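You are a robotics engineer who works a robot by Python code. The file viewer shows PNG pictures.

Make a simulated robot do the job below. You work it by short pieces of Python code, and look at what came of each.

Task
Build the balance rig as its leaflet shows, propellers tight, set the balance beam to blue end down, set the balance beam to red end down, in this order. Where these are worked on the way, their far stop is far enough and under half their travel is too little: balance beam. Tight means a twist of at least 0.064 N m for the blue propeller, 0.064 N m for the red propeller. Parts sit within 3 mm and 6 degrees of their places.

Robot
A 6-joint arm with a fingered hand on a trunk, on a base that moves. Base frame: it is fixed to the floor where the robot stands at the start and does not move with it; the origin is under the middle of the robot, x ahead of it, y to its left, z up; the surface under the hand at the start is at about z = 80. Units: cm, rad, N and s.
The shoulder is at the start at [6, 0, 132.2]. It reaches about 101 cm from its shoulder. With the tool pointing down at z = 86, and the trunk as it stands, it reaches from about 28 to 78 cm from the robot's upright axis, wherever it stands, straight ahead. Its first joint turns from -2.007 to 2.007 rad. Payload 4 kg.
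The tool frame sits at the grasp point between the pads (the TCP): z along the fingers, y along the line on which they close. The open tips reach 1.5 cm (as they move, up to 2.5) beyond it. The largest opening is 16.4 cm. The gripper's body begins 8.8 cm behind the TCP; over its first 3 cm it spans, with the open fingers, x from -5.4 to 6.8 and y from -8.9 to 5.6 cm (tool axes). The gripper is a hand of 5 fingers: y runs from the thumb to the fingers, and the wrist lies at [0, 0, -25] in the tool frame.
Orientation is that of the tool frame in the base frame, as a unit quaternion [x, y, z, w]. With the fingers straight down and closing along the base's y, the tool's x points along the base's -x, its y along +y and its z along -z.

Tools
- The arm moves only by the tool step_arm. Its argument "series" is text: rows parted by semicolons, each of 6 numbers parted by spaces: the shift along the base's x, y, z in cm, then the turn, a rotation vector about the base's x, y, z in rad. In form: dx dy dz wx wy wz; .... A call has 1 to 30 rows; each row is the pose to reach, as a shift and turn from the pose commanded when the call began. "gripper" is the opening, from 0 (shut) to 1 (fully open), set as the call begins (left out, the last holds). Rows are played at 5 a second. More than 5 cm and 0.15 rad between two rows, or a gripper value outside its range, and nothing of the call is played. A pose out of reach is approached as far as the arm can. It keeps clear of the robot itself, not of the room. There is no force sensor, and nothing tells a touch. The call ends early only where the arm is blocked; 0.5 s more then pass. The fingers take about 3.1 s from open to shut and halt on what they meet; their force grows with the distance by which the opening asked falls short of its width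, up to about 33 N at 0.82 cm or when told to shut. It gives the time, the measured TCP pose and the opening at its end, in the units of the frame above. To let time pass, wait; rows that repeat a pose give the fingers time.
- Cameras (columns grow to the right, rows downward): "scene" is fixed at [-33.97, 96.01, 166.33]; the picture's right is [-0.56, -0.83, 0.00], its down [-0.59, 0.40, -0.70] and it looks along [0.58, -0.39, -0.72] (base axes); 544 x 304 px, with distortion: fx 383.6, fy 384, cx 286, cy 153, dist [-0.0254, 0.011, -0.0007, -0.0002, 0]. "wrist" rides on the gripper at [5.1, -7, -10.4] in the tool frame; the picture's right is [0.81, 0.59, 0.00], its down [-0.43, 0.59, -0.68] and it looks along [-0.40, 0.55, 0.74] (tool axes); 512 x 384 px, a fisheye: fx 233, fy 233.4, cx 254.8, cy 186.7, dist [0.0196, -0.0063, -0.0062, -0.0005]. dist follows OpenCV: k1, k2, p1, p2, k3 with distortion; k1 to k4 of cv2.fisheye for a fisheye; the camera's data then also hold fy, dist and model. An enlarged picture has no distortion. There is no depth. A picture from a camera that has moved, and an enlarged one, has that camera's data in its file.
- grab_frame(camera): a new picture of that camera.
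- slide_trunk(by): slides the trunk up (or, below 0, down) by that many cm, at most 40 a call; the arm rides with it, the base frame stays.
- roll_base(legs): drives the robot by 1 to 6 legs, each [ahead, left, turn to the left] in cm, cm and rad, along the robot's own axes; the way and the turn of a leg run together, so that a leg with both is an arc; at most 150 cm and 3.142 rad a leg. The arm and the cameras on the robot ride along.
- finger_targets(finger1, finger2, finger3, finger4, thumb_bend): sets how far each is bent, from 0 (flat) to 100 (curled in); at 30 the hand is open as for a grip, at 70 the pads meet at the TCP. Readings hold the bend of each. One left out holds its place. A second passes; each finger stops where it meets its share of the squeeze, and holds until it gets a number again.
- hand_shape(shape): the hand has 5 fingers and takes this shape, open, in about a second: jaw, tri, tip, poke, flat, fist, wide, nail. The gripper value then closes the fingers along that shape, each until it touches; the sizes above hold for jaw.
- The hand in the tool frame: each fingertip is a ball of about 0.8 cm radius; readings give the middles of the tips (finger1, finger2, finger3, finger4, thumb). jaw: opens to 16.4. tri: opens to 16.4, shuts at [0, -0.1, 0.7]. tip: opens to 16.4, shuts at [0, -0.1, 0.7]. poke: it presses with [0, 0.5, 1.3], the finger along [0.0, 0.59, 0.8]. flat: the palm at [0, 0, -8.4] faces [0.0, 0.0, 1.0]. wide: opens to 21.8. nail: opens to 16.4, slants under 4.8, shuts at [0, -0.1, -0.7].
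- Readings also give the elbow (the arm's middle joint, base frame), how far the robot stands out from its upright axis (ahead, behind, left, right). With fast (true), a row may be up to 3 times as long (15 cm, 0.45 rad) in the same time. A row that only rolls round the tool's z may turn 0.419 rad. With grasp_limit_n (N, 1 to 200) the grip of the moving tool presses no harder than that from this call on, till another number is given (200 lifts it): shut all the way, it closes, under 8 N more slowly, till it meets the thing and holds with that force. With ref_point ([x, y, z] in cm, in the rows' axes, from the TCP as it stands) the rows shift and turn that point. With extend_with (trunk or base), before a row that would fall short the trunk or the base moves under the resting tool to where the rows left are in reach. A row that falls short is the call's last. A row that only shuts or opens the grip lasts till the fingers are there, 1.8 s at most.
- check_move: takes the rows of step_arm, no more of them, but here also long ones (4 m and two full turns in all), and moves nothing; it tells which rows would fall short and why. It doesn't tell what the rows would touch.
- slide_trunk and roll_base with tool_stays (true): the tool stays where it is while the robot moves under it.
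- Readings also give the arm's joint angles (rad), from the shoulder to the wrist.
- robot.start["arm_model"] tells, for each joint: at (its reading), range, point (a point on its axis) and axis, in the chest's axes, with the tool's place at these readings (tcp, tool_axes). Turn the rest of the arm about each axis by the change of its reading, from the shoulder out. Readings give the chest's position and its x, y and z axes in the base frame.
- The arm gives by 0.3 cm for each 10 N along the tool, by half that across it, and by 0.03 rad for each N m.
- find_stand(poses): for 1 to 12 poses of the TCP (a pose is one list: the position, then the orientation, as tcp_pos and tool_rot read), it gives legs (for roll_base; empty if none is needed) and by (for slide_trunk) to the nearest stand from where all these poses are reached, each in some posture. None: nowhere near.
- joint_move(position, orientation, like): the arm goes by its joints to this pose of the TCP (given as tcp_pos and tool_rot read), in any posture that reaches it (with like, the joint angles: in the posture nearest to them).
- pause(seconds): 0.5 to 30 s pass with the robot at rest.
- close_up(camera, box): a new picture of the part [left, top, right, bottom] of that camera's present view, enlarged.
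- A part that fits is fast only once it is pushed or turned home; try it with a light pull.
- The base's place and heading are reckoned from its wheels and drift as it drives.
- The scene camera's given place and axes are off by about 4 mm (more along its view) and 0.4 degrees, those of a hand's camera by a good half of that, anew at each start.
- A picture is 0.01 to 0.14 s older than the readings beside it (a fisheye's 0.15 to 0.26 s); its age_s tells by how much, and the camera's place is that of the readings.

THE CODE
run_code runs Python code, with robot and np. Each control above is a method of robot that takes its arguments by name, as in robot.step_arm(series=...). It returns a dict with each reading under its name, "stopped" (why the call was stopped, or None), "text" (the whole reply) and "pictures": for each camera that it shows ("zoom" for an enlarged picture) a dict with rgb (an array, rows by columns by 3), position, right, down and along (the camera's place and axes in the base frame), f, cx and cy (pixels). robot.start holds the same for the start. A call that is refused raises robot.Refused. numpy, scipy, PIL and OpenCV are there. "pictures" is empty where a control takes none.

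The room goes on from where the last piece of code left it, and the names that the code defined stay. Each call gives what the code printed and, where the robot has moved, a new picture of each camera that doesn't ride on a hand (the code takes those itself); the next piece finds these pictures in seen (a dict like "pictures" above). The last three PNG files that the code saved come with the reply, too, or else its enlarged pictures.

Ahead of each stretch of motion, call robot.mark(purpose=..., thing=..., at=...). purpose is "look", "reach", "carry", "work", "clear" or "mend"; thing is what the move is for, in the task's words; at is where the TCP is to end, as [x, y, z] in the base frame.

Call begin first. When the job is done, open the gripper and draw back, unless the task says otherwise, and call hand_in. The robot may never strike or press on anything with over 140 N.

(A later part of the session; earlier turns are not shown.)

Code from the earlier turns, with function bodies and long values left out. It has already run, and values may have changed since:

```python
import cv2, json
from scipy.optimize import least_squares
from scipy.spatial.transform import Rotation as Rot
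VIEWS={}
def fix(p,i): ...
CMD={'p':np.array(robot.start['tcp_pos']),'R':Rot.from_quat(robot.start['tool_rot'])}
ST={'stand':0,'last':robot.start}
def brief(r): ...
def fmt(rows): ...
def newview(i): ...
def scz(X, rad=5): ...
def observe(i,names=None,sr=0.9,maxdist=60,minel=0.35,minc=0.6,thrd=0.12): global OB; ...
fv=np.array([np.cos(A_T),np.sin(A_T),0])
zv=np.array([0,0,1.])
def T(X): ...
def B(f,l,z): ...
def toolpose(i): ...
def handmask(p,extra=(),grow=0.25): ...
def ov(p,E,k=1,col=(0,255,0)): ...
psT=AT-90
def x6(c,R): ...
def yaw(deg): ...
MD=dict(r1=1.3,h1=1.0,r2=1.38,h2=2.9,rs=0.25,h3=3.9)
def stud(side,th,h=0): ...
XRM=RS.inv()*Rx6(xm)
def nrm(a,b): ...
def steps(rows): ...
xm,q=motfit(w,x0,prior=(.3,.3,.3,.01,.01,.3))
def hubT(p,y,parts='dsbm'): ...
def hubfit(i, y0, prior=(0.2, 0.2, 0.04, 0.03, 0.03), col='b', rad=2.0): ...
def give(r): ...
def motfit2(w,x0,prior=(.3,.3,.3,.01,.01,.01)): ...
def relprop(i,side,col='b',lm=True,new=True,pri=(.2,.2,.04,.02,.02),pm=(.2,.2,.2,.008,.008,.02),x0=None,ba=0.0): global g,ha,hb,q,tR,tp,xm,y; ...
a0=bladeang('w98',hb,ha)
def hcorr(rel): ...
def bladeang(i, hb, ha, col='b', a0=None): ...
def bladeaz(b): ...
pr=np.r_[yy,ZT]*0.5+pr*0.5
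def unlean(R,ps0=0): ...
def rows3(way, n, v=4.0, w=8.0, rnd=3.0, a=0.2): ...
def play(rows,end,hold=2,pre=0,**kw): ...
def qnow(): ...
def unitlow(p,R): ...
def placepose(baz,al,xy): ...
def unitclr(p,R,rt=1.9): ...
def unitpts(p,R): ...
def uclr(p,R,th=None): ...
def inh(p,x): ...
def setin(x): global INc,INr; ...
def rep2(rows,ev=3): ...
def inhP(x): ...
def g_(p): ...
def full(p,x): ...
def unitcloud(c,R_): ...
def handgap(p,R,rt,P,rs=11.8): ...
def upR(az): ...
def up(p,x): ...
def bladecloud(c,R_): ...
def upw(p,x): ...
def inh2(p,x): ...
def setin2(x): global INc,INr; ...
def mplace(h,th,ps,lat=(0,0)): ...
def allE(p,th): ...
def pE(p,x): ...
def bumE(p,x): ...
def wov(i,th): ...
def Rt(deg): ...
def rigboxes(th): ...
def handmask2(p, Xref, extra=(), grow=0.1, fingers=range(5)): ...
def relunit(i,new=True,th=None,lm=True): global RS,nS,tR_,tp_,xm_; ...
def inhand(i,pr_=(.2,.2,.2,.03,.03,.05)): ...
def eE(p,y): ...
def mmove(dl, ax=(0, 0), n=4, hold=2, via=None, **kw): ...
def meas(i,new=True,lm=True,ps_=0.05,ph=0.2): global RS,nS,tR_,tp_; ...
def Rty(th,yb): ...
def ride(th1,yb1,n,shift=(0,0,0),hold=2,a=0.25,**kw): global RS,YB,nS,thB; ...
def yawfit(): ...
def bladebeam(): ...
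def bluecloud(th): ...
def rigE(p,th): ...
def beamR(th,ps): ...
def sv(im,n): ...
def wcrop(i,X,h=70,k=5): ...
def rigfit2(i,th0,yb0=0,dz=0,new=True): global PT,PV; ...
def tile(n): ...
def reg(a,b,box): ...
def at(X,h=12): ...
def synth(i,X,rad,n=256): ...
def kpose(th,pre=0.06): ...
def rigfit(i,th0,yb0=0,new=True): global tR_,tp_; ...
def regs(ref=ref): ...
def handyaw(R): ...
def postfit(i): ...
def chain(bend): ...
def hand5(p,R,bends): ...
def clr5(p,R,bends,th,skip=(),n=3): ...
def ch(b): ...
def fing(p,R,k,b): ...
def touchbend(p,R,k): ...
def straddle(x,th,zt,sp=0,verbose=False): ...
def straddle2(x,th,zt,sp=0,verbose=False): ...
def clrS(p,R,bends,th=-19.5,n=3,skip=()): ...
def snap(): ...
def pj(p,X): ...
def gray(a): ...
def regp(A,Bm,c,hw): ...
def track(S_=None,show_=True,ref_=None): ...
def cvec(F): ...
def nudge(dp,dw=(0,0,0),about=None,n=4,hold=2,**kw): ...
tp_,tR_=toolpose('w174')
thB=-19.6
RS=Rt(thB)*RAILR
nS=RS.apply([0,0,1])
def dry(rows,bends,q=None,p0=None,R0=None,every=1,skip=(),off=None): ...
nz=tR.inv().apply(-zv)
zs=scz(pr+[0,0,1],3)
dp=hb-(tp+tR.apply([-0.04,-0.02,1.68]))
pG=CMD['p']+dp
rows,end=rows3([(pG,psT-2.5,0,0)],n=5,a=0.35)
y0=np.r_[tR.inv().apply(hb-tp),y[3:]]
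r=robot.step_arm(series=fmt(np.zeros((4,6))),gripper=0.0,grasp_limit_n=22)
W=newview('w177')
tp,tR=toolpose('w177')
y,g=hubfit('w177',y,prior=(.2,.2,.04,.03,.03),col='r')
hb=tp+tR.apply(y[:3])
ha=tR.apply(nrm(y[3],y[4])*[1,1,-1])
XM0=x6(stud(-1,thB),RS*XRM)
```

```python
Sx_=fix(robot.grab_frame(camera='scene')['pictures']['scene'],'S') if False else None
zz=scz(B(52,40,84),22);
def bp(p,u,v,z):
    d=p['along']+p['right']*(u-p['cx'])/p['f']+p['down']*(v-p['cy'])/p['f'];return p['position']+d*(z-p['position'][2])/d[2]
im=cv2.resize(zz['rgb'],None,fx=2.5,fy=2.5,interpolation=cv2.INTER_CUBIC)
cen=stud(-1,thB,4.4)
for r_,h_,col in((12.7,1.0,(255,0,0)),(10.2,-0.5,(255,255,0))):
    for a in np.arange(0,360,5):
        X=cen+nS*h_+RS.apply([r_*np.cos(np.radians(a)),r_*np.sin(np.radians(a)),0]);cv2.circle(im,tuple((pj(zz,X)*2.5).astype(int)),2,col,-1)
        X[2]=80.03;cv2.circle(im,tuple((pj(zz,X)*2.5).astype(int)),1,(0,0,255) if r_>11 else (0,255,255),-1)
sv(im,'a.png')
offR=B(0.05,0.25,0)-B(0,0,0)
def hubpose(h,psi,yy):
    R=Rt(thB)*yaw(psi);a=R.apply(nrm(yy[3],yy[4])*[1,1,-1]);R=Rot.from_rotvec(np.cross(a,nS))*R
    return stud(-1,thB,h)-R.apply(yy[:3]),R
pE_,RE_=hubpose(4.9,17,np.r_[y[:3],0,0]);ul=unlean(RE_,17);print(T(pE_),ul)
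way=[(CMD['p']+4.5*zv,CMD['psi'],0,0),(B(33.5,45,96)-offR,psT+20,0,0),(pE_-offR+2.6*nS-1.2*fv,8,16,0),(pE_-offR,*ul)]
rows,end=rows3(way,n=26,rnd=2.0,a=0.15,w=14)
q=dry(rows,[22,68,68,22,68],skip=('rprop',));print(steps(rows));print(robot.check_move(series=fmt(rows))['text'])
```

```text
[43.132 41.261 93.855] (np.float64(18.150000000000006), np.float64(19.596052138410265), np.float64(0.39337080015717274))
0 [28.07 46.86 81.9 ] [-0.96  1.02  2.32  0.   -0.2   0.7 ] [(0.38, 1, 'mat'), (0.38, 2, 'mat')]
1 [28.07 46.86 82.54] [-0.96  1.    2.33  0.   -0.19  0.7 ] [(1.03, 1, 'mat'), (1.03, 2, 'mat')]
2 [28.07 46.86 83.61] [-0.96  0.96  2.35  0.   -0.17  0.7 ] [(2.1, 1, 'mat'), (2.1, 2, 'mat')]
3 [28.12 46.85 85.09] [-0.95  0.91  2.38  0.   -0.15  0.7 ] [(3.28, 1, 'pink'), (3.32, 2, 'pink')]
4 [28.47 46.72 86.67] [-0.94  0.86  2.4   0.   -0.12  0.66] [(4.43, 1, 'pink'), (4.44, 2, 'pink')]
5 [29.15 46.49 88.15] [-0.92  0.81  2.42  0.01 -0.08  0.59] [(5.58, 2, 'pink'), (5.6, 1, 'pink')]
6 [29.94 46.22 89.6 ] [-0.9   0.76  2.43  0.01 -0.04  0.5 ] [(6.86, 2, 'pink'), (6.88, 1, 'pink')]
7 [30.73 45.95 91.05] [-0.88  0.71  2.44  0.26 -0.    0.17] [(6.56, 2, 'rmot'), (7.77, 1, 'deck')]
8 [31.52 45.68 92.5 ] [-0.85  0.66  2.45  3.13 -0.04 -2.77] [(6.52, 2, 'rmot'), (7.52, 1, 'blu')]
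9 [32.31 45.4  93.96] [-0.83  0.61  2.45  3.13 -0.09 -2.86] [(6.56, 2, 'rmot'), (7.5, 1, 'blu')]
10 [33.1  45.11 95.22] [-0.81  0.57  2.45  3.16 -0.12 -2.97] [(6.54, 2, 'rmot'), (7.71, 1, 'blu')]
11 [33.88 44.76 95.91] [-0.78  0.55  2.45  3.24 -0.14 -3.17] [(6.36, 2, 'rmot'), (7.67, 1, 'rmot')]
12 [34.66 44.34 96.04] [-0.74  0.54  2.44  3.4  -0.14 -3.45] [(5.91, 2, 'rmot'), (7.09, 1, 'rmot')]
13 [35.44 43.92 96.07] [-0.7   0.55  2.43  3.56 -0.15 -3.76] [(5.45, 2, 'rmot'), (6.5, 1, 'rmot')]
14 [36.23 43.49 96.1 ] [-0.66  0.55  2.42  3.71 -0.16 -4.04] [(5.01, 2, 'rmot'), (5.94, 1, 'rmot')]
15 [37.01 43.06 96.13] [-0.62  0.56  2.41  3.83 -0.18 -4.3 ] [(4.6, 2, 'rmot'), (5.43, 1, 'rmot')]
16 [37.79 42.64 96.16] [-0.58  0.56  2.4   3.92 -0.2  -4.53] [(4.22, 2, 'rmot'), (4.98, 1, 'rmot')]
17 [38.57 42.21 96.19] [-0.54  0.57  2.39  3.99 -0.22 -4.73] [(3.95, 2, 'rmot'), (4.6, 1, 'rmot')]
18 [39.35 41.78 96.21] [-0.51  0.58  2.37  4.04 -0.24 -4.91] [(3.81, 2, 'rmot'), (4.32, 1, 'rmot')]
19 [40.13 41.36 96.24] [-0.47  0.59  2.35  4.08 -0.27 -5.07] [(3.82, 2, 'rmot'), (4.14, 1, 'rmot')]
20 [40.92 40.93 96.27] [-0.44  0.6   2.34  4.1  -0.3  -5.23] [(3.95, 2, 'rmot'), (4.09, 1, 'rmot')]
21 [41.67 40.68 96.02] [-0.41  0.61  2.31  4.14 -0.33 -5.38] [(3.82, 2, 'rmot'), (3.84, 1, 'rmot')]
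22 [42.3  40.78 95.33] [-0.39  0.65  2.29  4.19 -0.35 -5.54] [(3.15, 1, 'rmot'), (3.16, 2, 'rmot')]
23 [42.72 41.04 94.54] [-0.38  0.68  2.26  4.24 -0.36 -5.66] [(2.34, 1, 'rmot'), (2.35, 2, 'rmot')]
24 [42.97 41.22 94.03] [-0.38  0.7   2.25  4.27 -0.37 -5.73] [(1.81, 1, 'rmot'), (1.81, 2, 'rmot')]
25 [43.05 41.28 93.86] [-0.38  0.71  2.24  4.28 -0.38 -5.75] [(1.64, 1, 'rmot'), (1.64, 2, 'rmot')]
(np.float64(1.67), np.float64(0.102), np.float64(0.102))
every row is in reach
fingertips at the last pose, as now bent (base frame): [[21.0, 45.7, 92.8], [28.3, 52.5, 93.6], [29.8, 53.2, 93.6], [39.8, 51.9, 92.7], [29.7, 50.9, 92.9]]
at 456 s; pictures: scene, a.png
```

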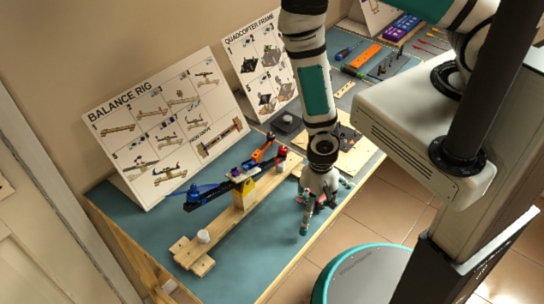

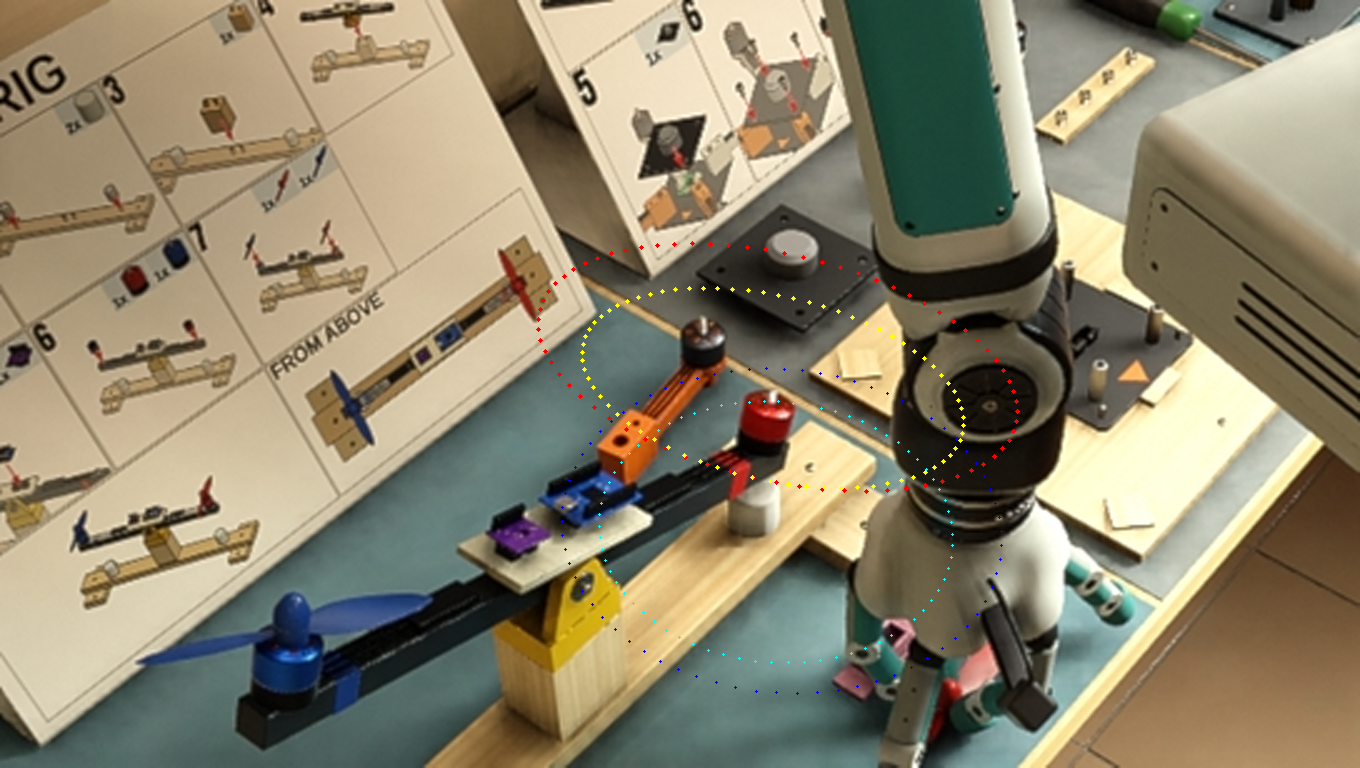

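```python
pE_,RE_=hubpose(4.9,27,np.r_[y[:3],0,0]);ul=unlean(RE_,27)
way=[(CMD['p']+4.5*zv,CMD['psi'],0,0),(B(33.5,45,96)-offR,psT+25,0,0),(pE_-offR+2.3*nS-1.2*fv,19,16,0),(pE_-offR,*ul)]
rows,end=rows3(way,n=24,rnd=2.0,a=0.17,w=14);print(steps(rows))
robot.mark(purpose='carry',thing='red propeller',at=[round(float(a),1) for a in hubpose(3.1,27,np.r_[y[:3],0,0])[0]-offR])
r=play(rows,end,hold=1)
newview('w178');observe('w178')
rel=relprop('w178',-1,col='r',new=False,pri=(.2,.2,.04,.03,.03),ba=np.radians(-3))
print('tool-cmd',T(tp)-T(CMD['p']),'y',y,'hcorr',hcorr(rel),'blade',bladeang('w178',hb,ha,'r'))
sv(cv2.resize(VIEWS['w178']['rgb'],None,fx=2,fy=2,interpolation=cv2.INTER_CUBIC),'b.png')
```

```text
(np.float64(1.93), np.float64(0.118), np.float64(0.118))
t 461.7 tcp [29.43, 51.6, 93.98] err [-0.047 -0.065  0.129] [ 3.685 11.102 -1.691] open 0.99 stopped None
  q [-0.374, 0.707, 0.0, 2.248, 1.133, 0.387, -2.787] bend [27.0, 68.0, 67.0, 28.0, 68.0] chest [-8.42, 30.02, 132.2]
  tips [[8.89, -2.96, 0.49], [0.66, 1.01, 0.67], [-0.86, 1.11, 0.72], [-8.72, -2.87, 0.49], [-0.03, -1.14, 0.56]]
pnp w178 [-0.023 -0.034 -0.016] [2.808 2.013 1.744] {'footRB': 0.02, 'oh1': 0.01, 'oh2': 0.02, 'bp1': 0.0, 'footLF': 0.01}
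pnp w178 [-0.016 -0.043 -0.009] [2.783 2.123 2.178] {'footRB': 0.01, 'oh1': 0.0, 'oh2': 0.01, 'bp1': 0.0, 'footLF': 0.01}
fit [-0.09   0.045  1.614 -0.056  0.044] rms 0.35
fit [28.857 54.089 87.756  0.34   0.103  0.953] rms 0.28
motor rel [ 0.027 -0.017  0.031] yaw 54.6 | hub vs motor [-0.205  0.044  4.862] axis [0.055 0.044 0.997]
tool-cmd [-0.125  0.293 -0.003] y [-0.09   0.045  1.614 -0.056  0.044] hcorr 4.7962370749606915 blade (-1.2, 4.0)
at 462 s; pictures: scene, a.png, b.png
```

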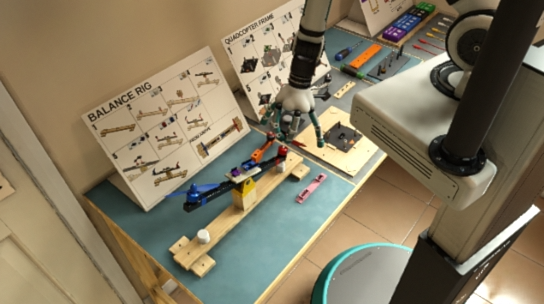

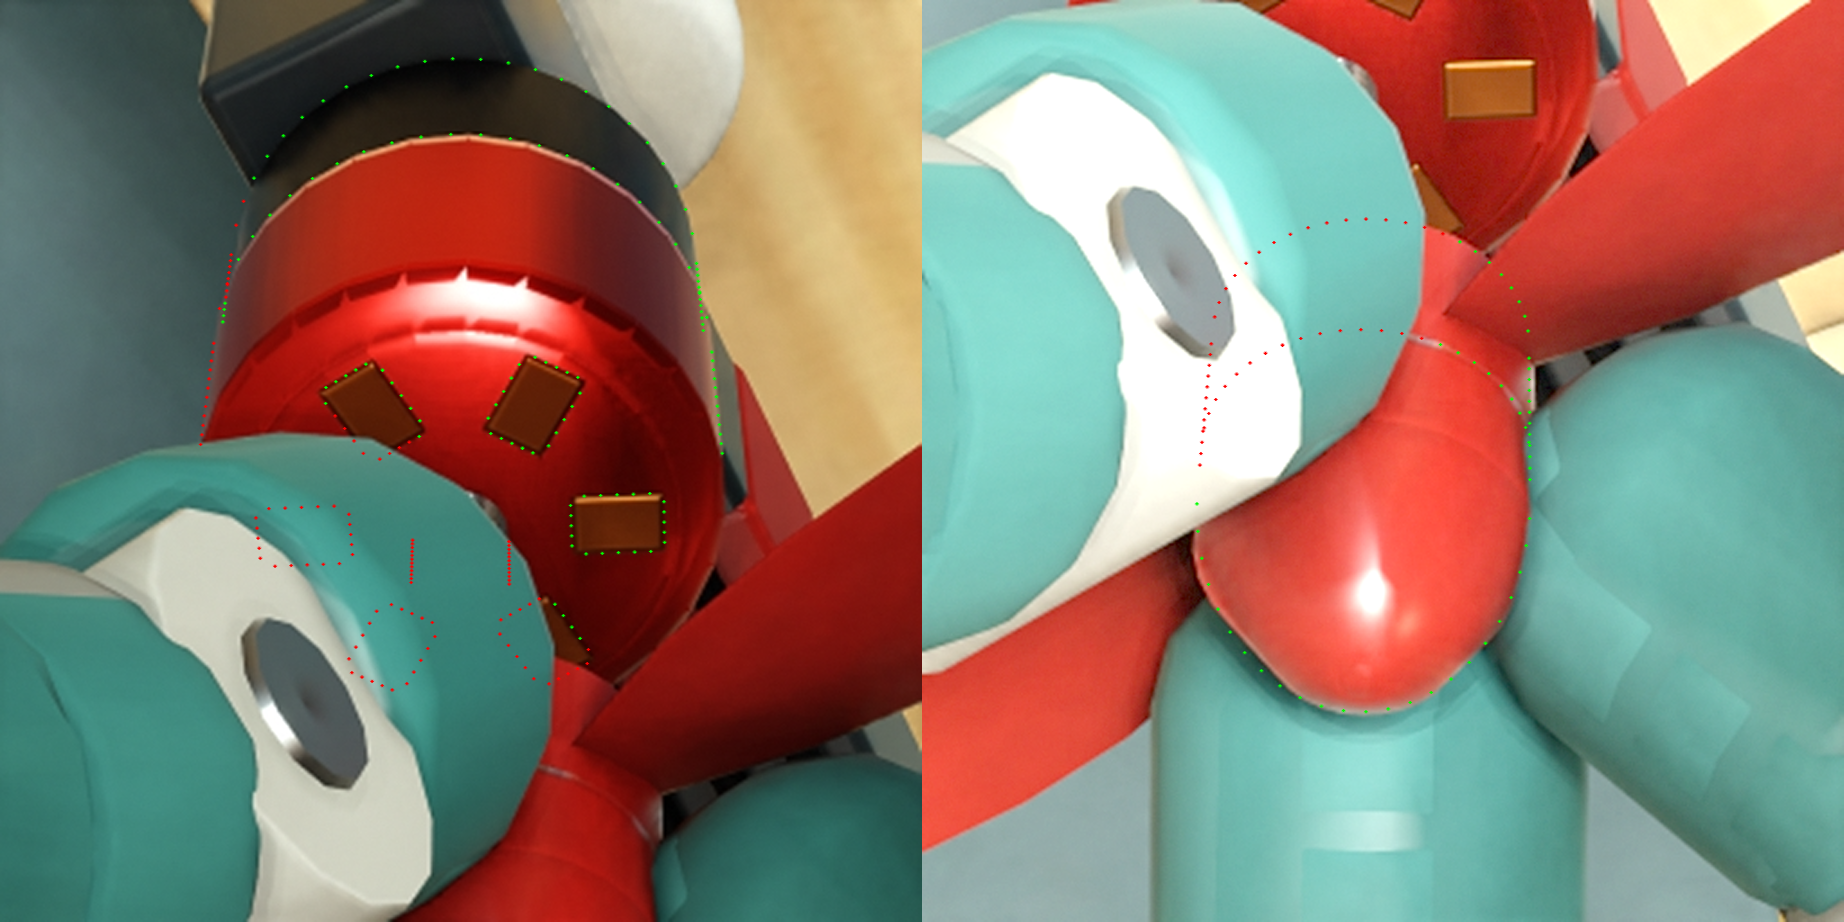

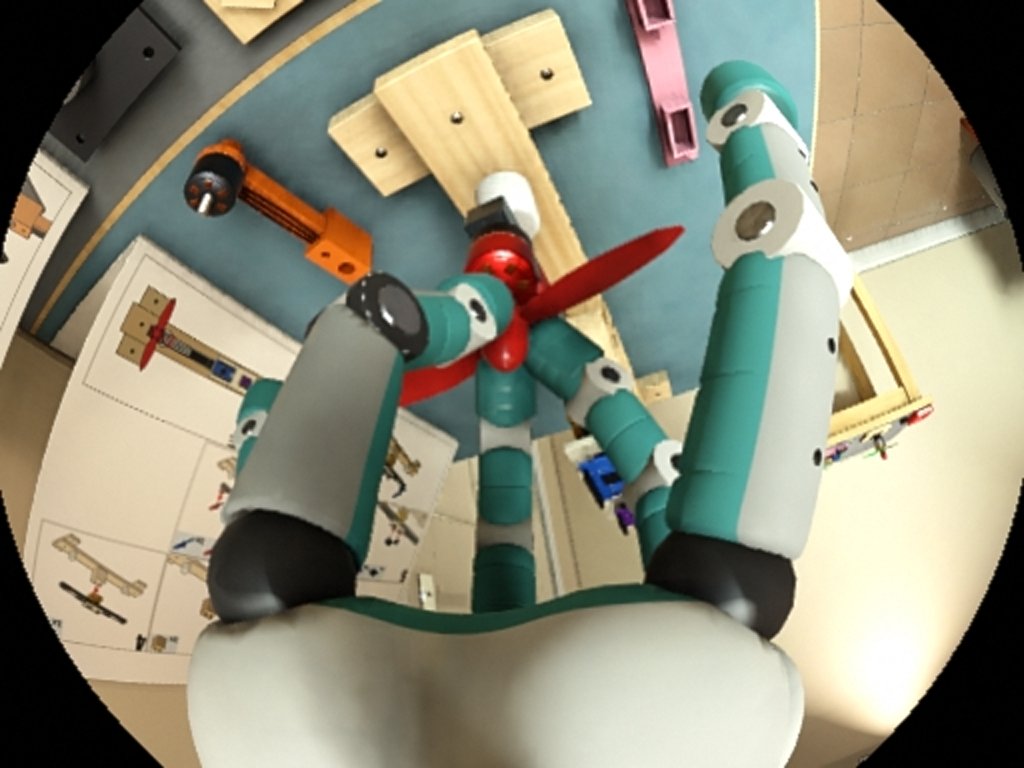

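```python
def adjust(dS,align=0.0,n=4,hold=2,**kw):
    # shift the hub by dS (beam axes) and turn the tool's axis toward the motor's by the share align
    global tp_
    tp_=tp;a=tR.apply([0,0,-1]);dw=np.cross(a,nS)*align
    return nudge(RS.apply(dS),dw,about=hb,n=n,hold=hold,**kw)
print('tool axis in beam',RS.inv().apply(tR.apply([0,0,-1])))
r=adjust([0.2,-0.035,3.55-4.85],align=0.8,n=5)
newview('w179');observe('w179')
rel=relprop('w179',-1,col='r',new=False,lm=False,pri=(.2,.2,.02,.02,.02),x0=xm,ba=np.radians(-2))
print('tool-cmd',T(tp)-T(CMD['p']),'y',y,'hcorr',hcorr(rel),'tool axis in beam',RS.inv().apply(tR.apply([0,0,-1])),'give',give(r))
sv(cv2.resize(scz(stud(-1,thB,3.5),3)['rgb'],None,fx=2.2,fy=2.2,interpolation=cv2.INTER_CUBIC),'b.png')
```

```text
tool axis in beam [ 0.009 -0.009  1.   ]
t 463.2 tcp [29.58, 51.92, 92.7] err [ 0.05  -0.197  0.082] [ 2.335 11.071  3.47 ] open 0.99 stopped None
  q [-0.386, 0.745, 0.0, 2.229, 1.187, 0.37, -2.834] bend [27.0, 68.0, 67.0, 28.0, 68.0] chest [-8.42, 30.03, 132.2]
  tips [[8.89, -2.96, 0.49], [0.66, 1.01, 0.67], [-0.86, 1.11, 0.72], [-8.72, -2.87, 0.49], [-0.03, -1.14, 0.56]]
pnp w179 [-0.106  0.025  0.049] [1.696 1.583 0.006] {'oh1': 0.01, 'bp1': 0.01, 'footLF': 0.0}
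fit [-0.082  0.04   1.612 -0.063  0.047] rms 0.35
fit [28.86  54.08  87.76   0.341  0.102  0.96 ] rms 0.16
motor rel [ 0.027 -0.025  0.038] yaw 55.0 | hub vs motor [ 0.019 -0.111  3.511] axis [0.056 0.057 0.997]
tool-cmd [-0.089  0.198 -0.087] y [-0.082  0.04   1.612 -0.063  0.047] hcorr 3.387080889847314 tool axis in beam [ 0.003 -0.     1.   ] give [-0.013 -0.164  0.145]
at 463 s; pictures: scene, a.png, b.png
```

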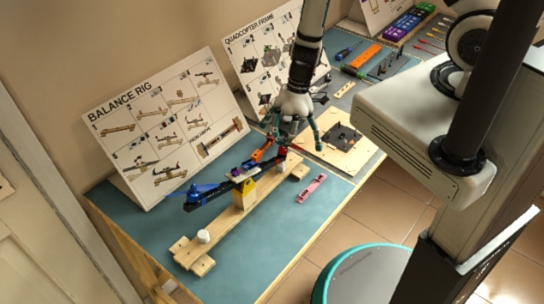

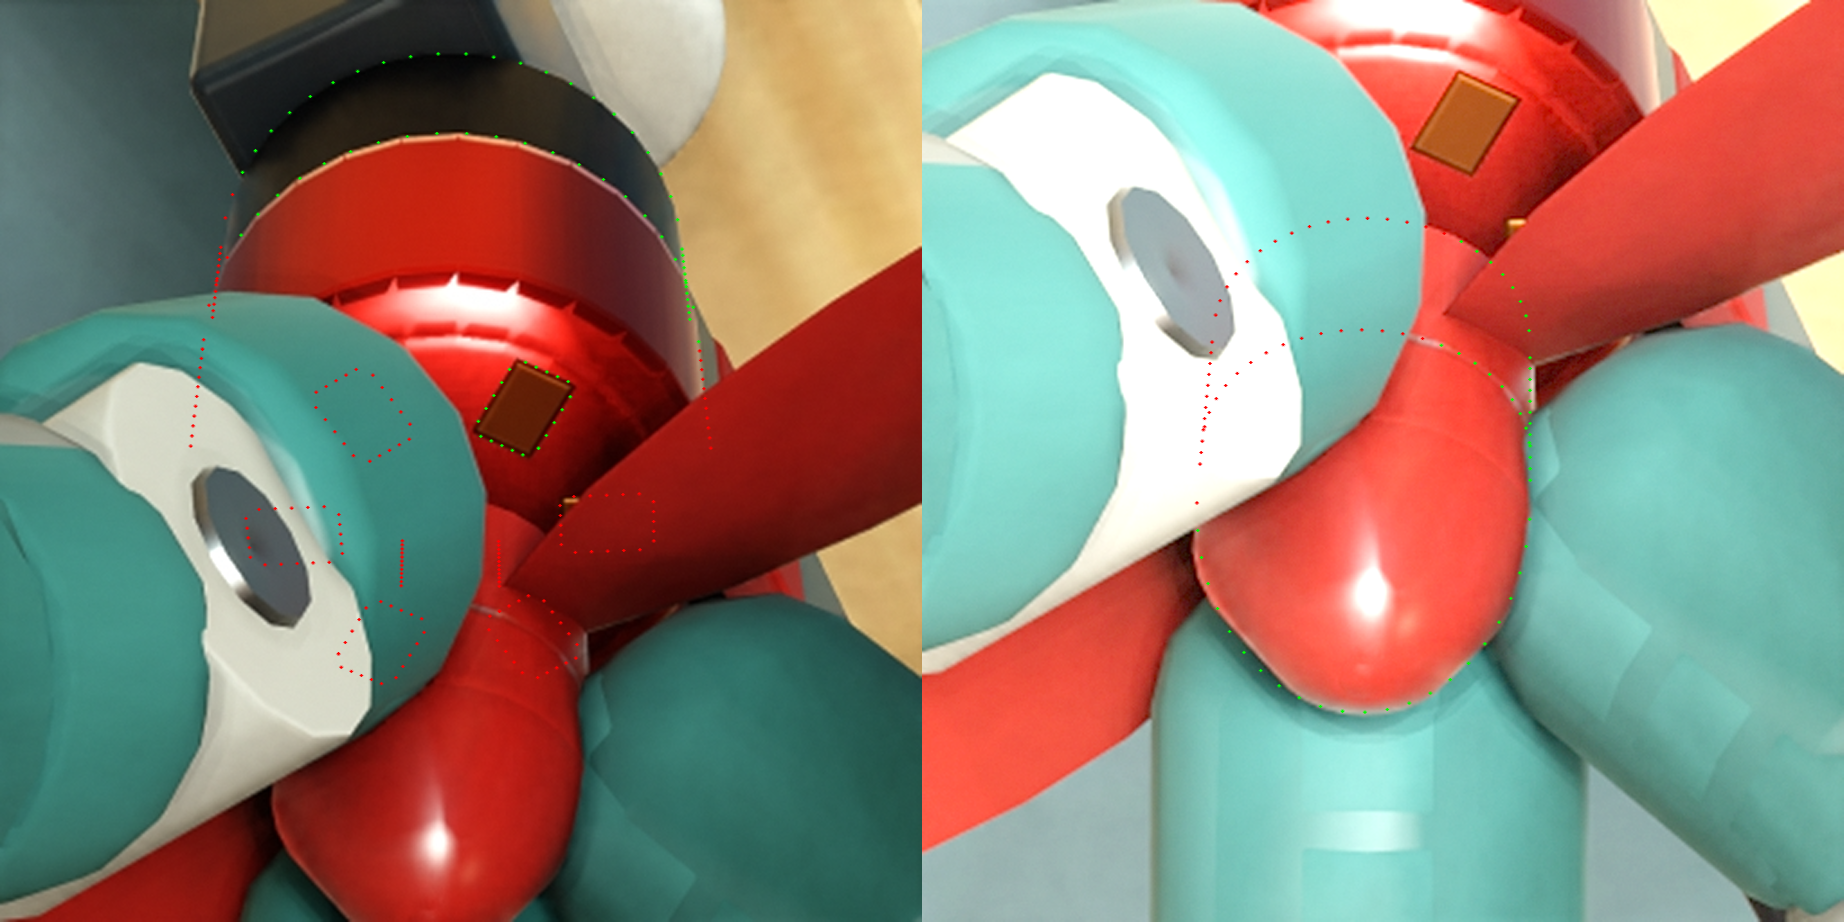

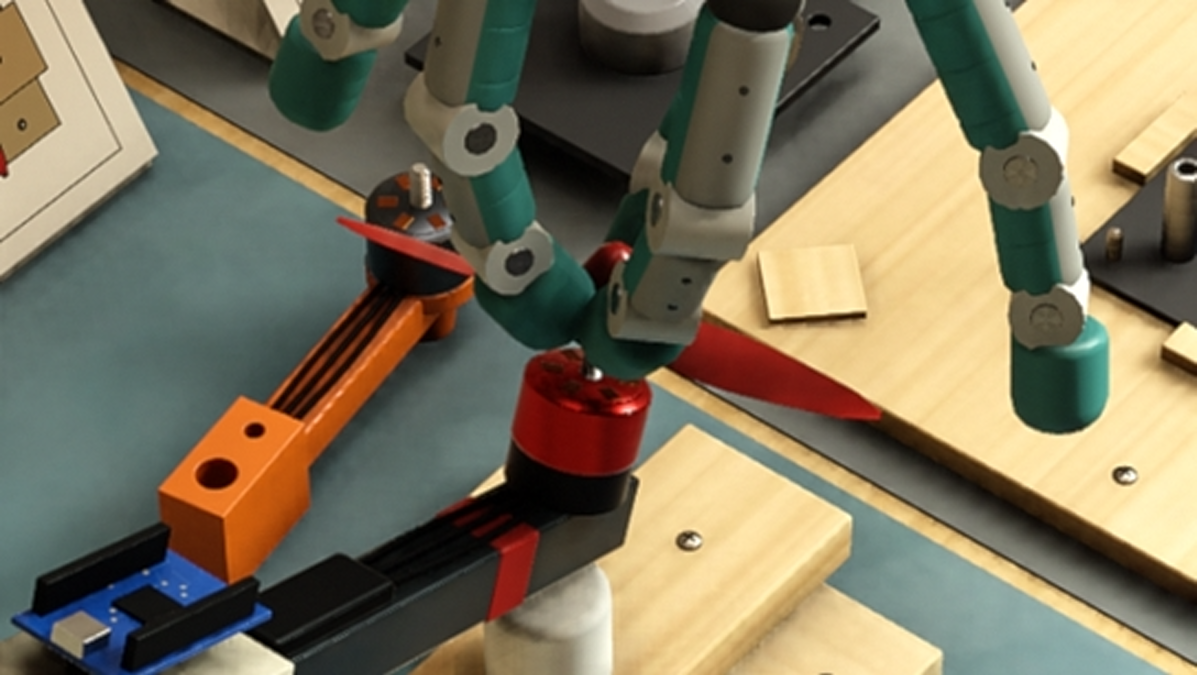

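```python
def redtips(ba,hb_,ha_,rad=3,shw=True):
    p=scz(stud(-1,thB,3.5),rad);im=p['rgb'].astype(float);sc=np.clip((im[...,0]/(im[...,1]+6)-1.5)*2,0,1);o=[]
    e=tR.apply([np.cos(ba),np.sin(ba),0]);e-=ha_*(e@ha_)
    a=cv2.resize(p['rgb'],None,fx=3,fy=3,interpolation=cv2.INTER_CUBIC)
    for sg in(1,-1):
        X=hb_+ha_*0.43+sg*6.45*e;c=pj(p,X);d=c-pj(p,hb_+ha_*0.43);d/=np.linalg.norm(d)
        vv,uu=np.nonzero(sc>0.5);U=np.c_[uu,vv]-c;k=(np.abs(U@[-d[1],d[0]])<16)&(np.abs(U@d)<25)
        if k.sum()<5: o.append(None);continue
        U=U[k];t=U@d;tip=c+U[t>t.max()-2.0].mean(0)+d*1.0;o.append(tip);print('tip',tip.round(1),'model',c.round(1))
        cv2.circle(a,tuple(((tip+0.5)*3).astype(int)),3,(0,255,0),-1);cv2.circle(a,tuple(((c+.5)*3).astype(int)),3,(255,255,0),-1)
    if shw: sv(a,'b.png')
    return p,o
p_,o=redtips(np.radians(-1.2),hb,ha)
xs,qs=motfit2(handmask(scz(stud(-1,thB,1.5),2.4),grow=.05),xm,prior=(.15,.15,.15,.003,.003,.01));print('scene motor - wrist motor',RS.inv().apply(xs[:3]-xm[:3]))
dS=xs[:3]-xm[:3]
pos_w=np.array(q['position']);vw=(hb-pos_w)/np.linalg.norm(hb-pos_w)
def fb(x):
    c=hb+dS+vw*x[0]+x[3]*np.cross(vw,nS)/np.linalg.norm(np.cross(vw,nS))+ha*0.43;e=RS.apply([np.cos(x[1]),np.sin(x[1]),x[2]])
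    return np.r_[pj(p_,c+x[4]*e)-o[0],pj(p_,c-x[4]*e)-o[1],x[3]/0.02*0.5,(x[4]-6.45)/0.2,(x[1]-a0)/0.03*0.5]
e0=RS.inv().apply(tR.apply([np.cos(-0.02),np.sin(-0.02),0]));a0=np.arctan2(e0[1],e0[0])
s_=least_squares(fb,[0,a0,0,0,6.45]);print(s_.x,a0,s_.fun.round(1),'hub vs motor',RS.inv().apply(hb+vw*s_.x[0]-xm[:3]),'expected slope',-(RS.inv().apply(ha)@e0))
```

```text
tip [401.1 189.4] model [401.  187.7]
tip [153.9  99.3] model [151.4 102.9]
fit [28.99  54.042 87.547  0.338  0.104  0.96 ] rms 0.62
scene motor - wrist motor [ 0.112 -0.143 -0.175]
[-0.151 -2.952  0.046 -0.003  6.425] -2.9428177155578648 [-0.  -0.  -0.1 -0.  -0.1 -0.1 -0.1] hub vs motor [-0.021 -0.191  3.633] expected slope 0.06343229216577408
at 463 s; pictures: b.png
```

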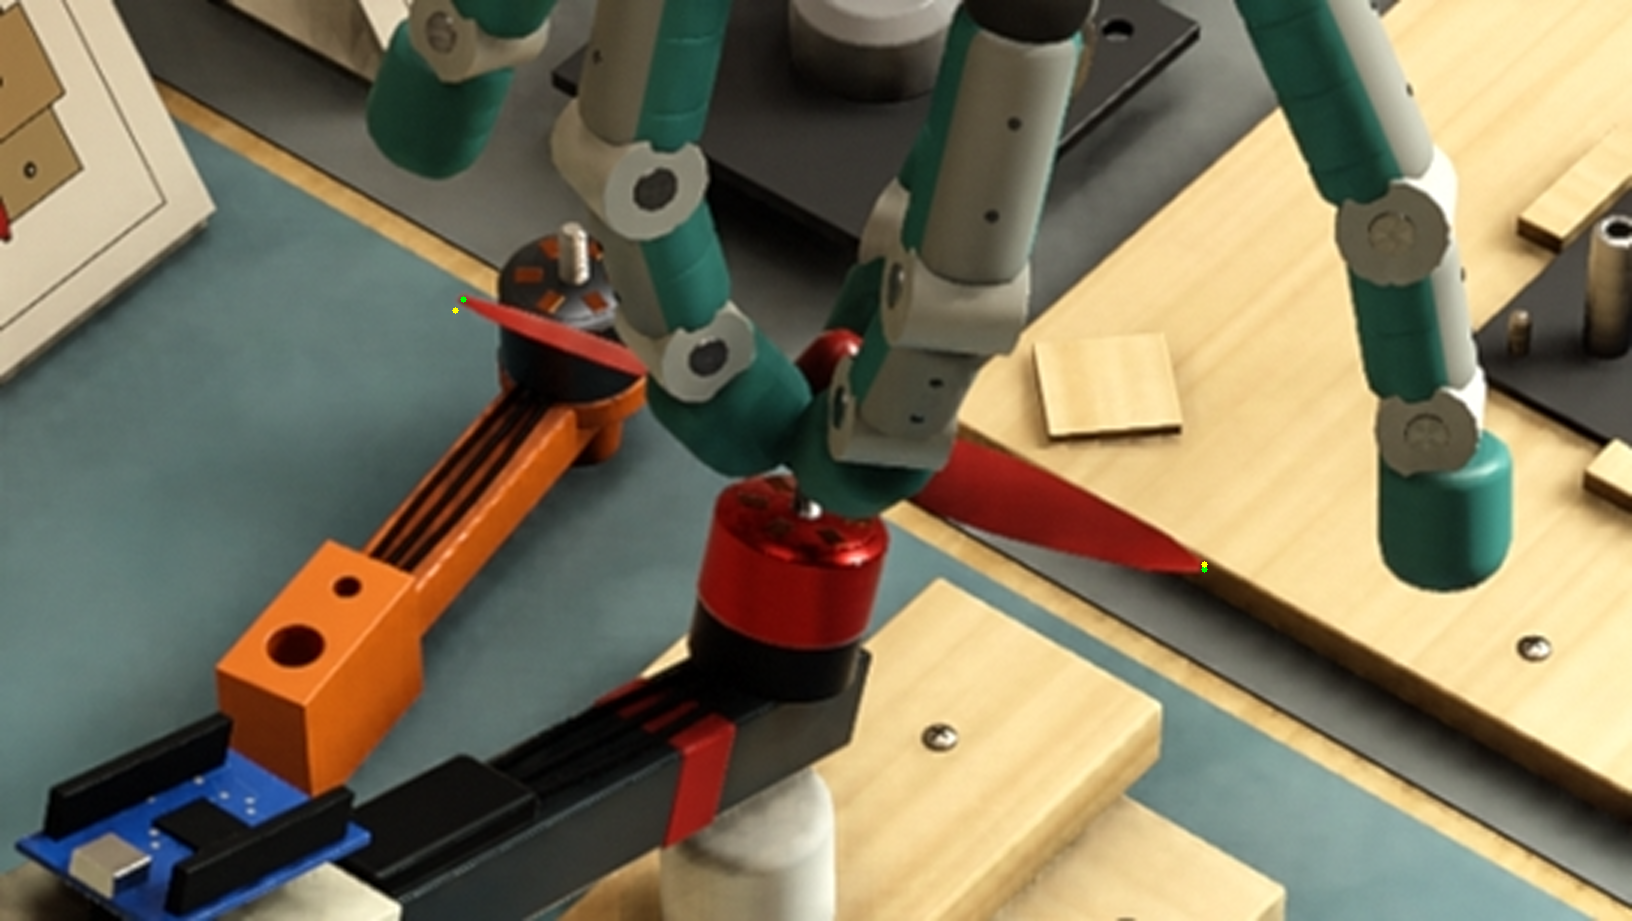

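```python
tp_=tp;dw=np.cross(RS.apply(nrm(0.042,0.044)),nS)
off=tp-CMD['p'];rows=[]
for u,dn in((0.3,0.0),(0.75,0.02),(1,0.08),(1,0.25),(1,0.42),(1,0.5),(1,0.5),(1,0.5)):
    D=Rot.from_rotvec(dw*u);rows.append(np.r_[hb+D.apply(tp-hb)-tp+RS.apply([-0.01*u,0.125*u,-dn]),dw*u])
R_=D*CMD['R'];r=play(np.array(rows),(CMD['p']+rows[-1][:3],R_,unlean(R_,CMD['psi'])[0]),hold=0)
newview('w180');observe('w180')
rel=relprop('w180',-1,col='r',new=False,lm=False,pri=(.2,.2,.02,.02,.02),x0=xm,ba=np.radians(-2))
print('tool-cmd',T(tp)-T(CMD['p']),'y',y,'hcorr',hcorr(rel),'tool axis in beam',RS.inv().apply(tR.apply([0,0,-1])),'give',give(r))
p_,o=redtips(np.radians(-1.2),hb,ha)
```

```text
t 465.3 tcp [29.59, 52.37, 92.35] err [0.202 0.065 0.192] [-7.385 17.604  2.108] open 0.95 stopped None
  q [-0.375, 0.757, 0.0, 2.241, 1.356, 0.382, -3.007] bend [27.0, 69.0, 67.0, 27.0, 68.0] chest [-8.44, 29.97, 132.2]
  tips [[8.89, -2.96, 0.49], [0.66, 1.01, 0.67], [-0.77, 1.08, 0.66], [-8.91, -2.97, 0.49], [-0.03, -1.14, 0.56]]
pnp w180 [-0.023  0.065 -0.025] [3.139 1.385 0.754] {'footRB': 0.0, 'oh1': 0.01, 'oh2': 0.01, 'bp1': 0.01}
fit [-0.107  0.039  1.611 -0.069  0.052] rms 0.4
fit [28.862 54.037 87.756  0.345  0.103  0.969] rms 0.19
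motor rel [ 0.016 -0.065  0.048] yaw 55.5 | hub vs motor [0.279 0.205 3.22 ] axis [0.028 0.027 0.999]
tool-cmd [0.157 0.28  0.174] y [-0.107  0.039  1.611 -0.069  0.052] hcorr 3.604909340558444 tool axis in beam [-0.031 -0.036  0.999] give [0.212 0.065 0.181]
tip [393.1 195.4] model [391.2 196.6]
tip [146.2 101.5] model [143.8 103.3]
at 465 s; pictures: scene, a.png, b.png
```

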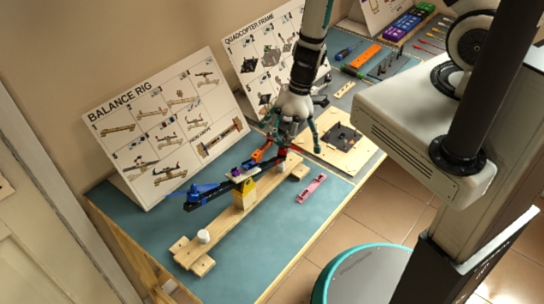

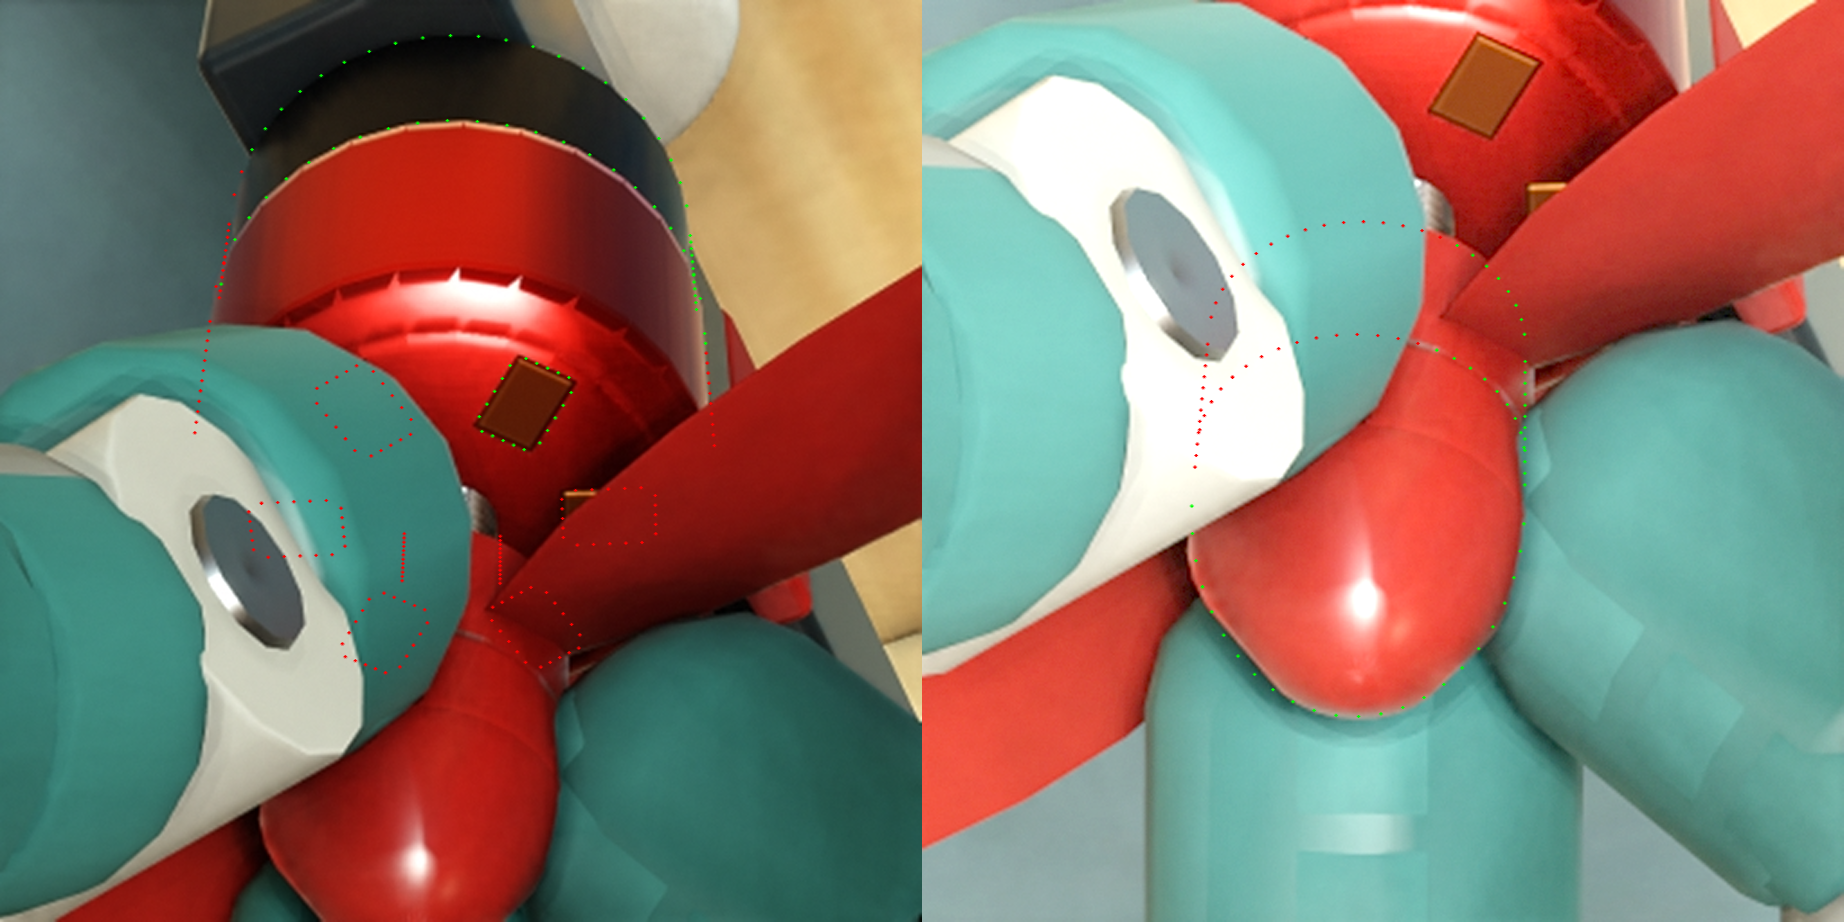

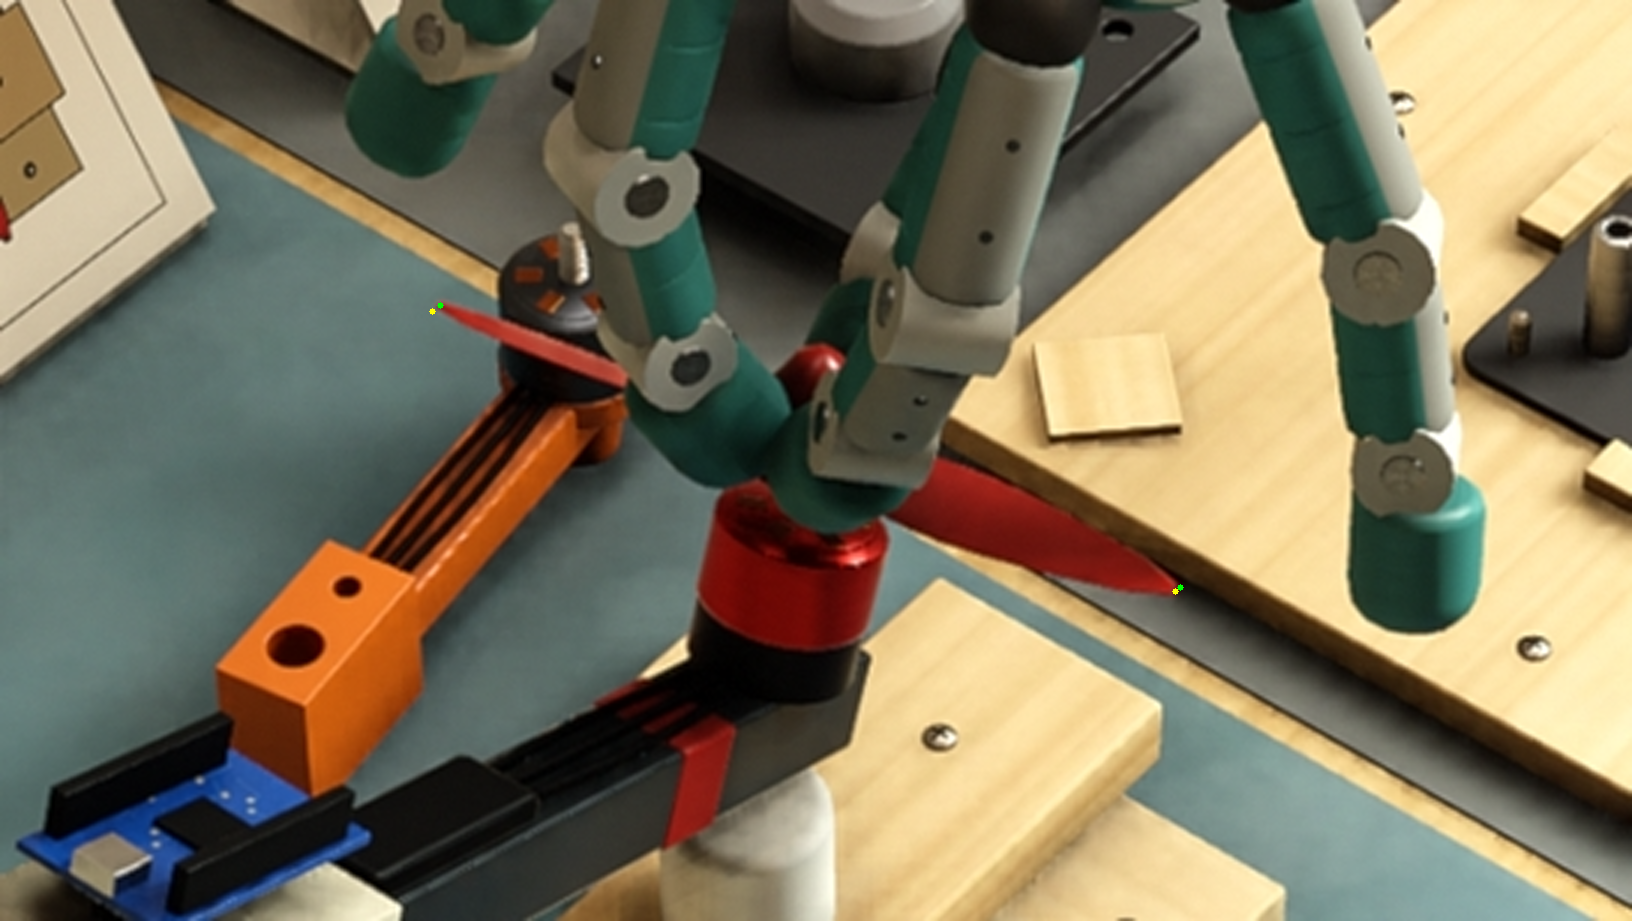

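```python
robot.mark(purpose='carry',thing='red propeller',at=[round(float(a),1) for a in CMD['p']])
z=CMD['R'].apply([0,0,1]);rows=[]
for u,up in((0.1,0.2),(0.45,0.33),(0.85,0.33),(1,0.33),(1,0.33),(1,0.33)):
    D=Rot.from_rotvec(z*0.25*u);rows.append(np.r_[hb+D.apply(tp-hb)-tp+RS.apply([-0.17*u,-0.10*u,up]),z*0.25*u])
R_=D*CMD['R'];r=play(np.array(rows),(CMD['p']+rows[-1][:3],R_,unlean(R_,CMD['psi'])[0]),hold=0)
def look(i,ba=-2,pri=(.2,.2,.02,.02,.02),tips=False,lm=True):
    global rel
    newview(i)
    if lm:
        try: observe(i)
        except Exception as e: print('no landmarks')
    rel=relprop(i,-1,col='r',new=False,lm=False,pri=pri,x0=xm,ba=np.radians(ba))
    b=bladeang(i,hb,ha,'r')
    print('tool-cmd',T(tp)-T(CMD['p']),'y',y,'hcorr',round(hcorr(rel),3),'tool axis',RS.inv().apply(tR.apply([0,0,-1])),'give',give(ST['last']),'blade',b,bladeaz(b[0]))
    if tips: return redtips(np.radians(b[0]),hb,ha)
p_,o=look('w181',tips=True)
```

```text
t 467.0 tcp [29.25, 52.2, 92.47] err [-0.022  0.129  0.029] [ 6.456  6.917 -2.73 ] open 0.96 stopped None
  q [-0.365, 0.752, 0.0, 2.26, 1.428, 0.389, -2.841] bend [27.0, 68.0, 67.0, 28.0, 68.0] chest [-8.42, 30.02, 132.2]
  tips [[8.89, -2.96, 0.49], [0.66, 1.01, 0.67], [-0.77, 1.08, 0.66], [-8.81, -2.96, 0.55], [0.01, -1.12, 0.78]]
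pnp w181 [ 0.001  0.039 -0.055] [0.465 0.888 1.313] {'footRB': 0.0, 'bp1': 0.01}
fit [-0.086  0.021  1.613 -0.065  0.051] rms 0.34
fit [28.867 54.091 87.749  0.343  0.1    0.965] rms 0.16
motor rel [ 0.037 -0.021  0.024] yaw 55.3 | hub vs motor [-0.024  0.077  3.332] axis [0.025 0.002 1.   ]
tool-cmd [ 0.045  0.384 -0.044] y [-0.086  0.021  1.613 -0.065  0.051] hcorr 3.383 tool axis [-0.043 -0.044  0.998] give [ 0.018  0.132 -0.017] blade (-1.4, 4.0) 177.1
tip [380.7 211.3] model [381.  209.5]
tip [169.3  87.5] model [168.7  92.8]
at 467 s; pictures: scene, a.png, b.png
```

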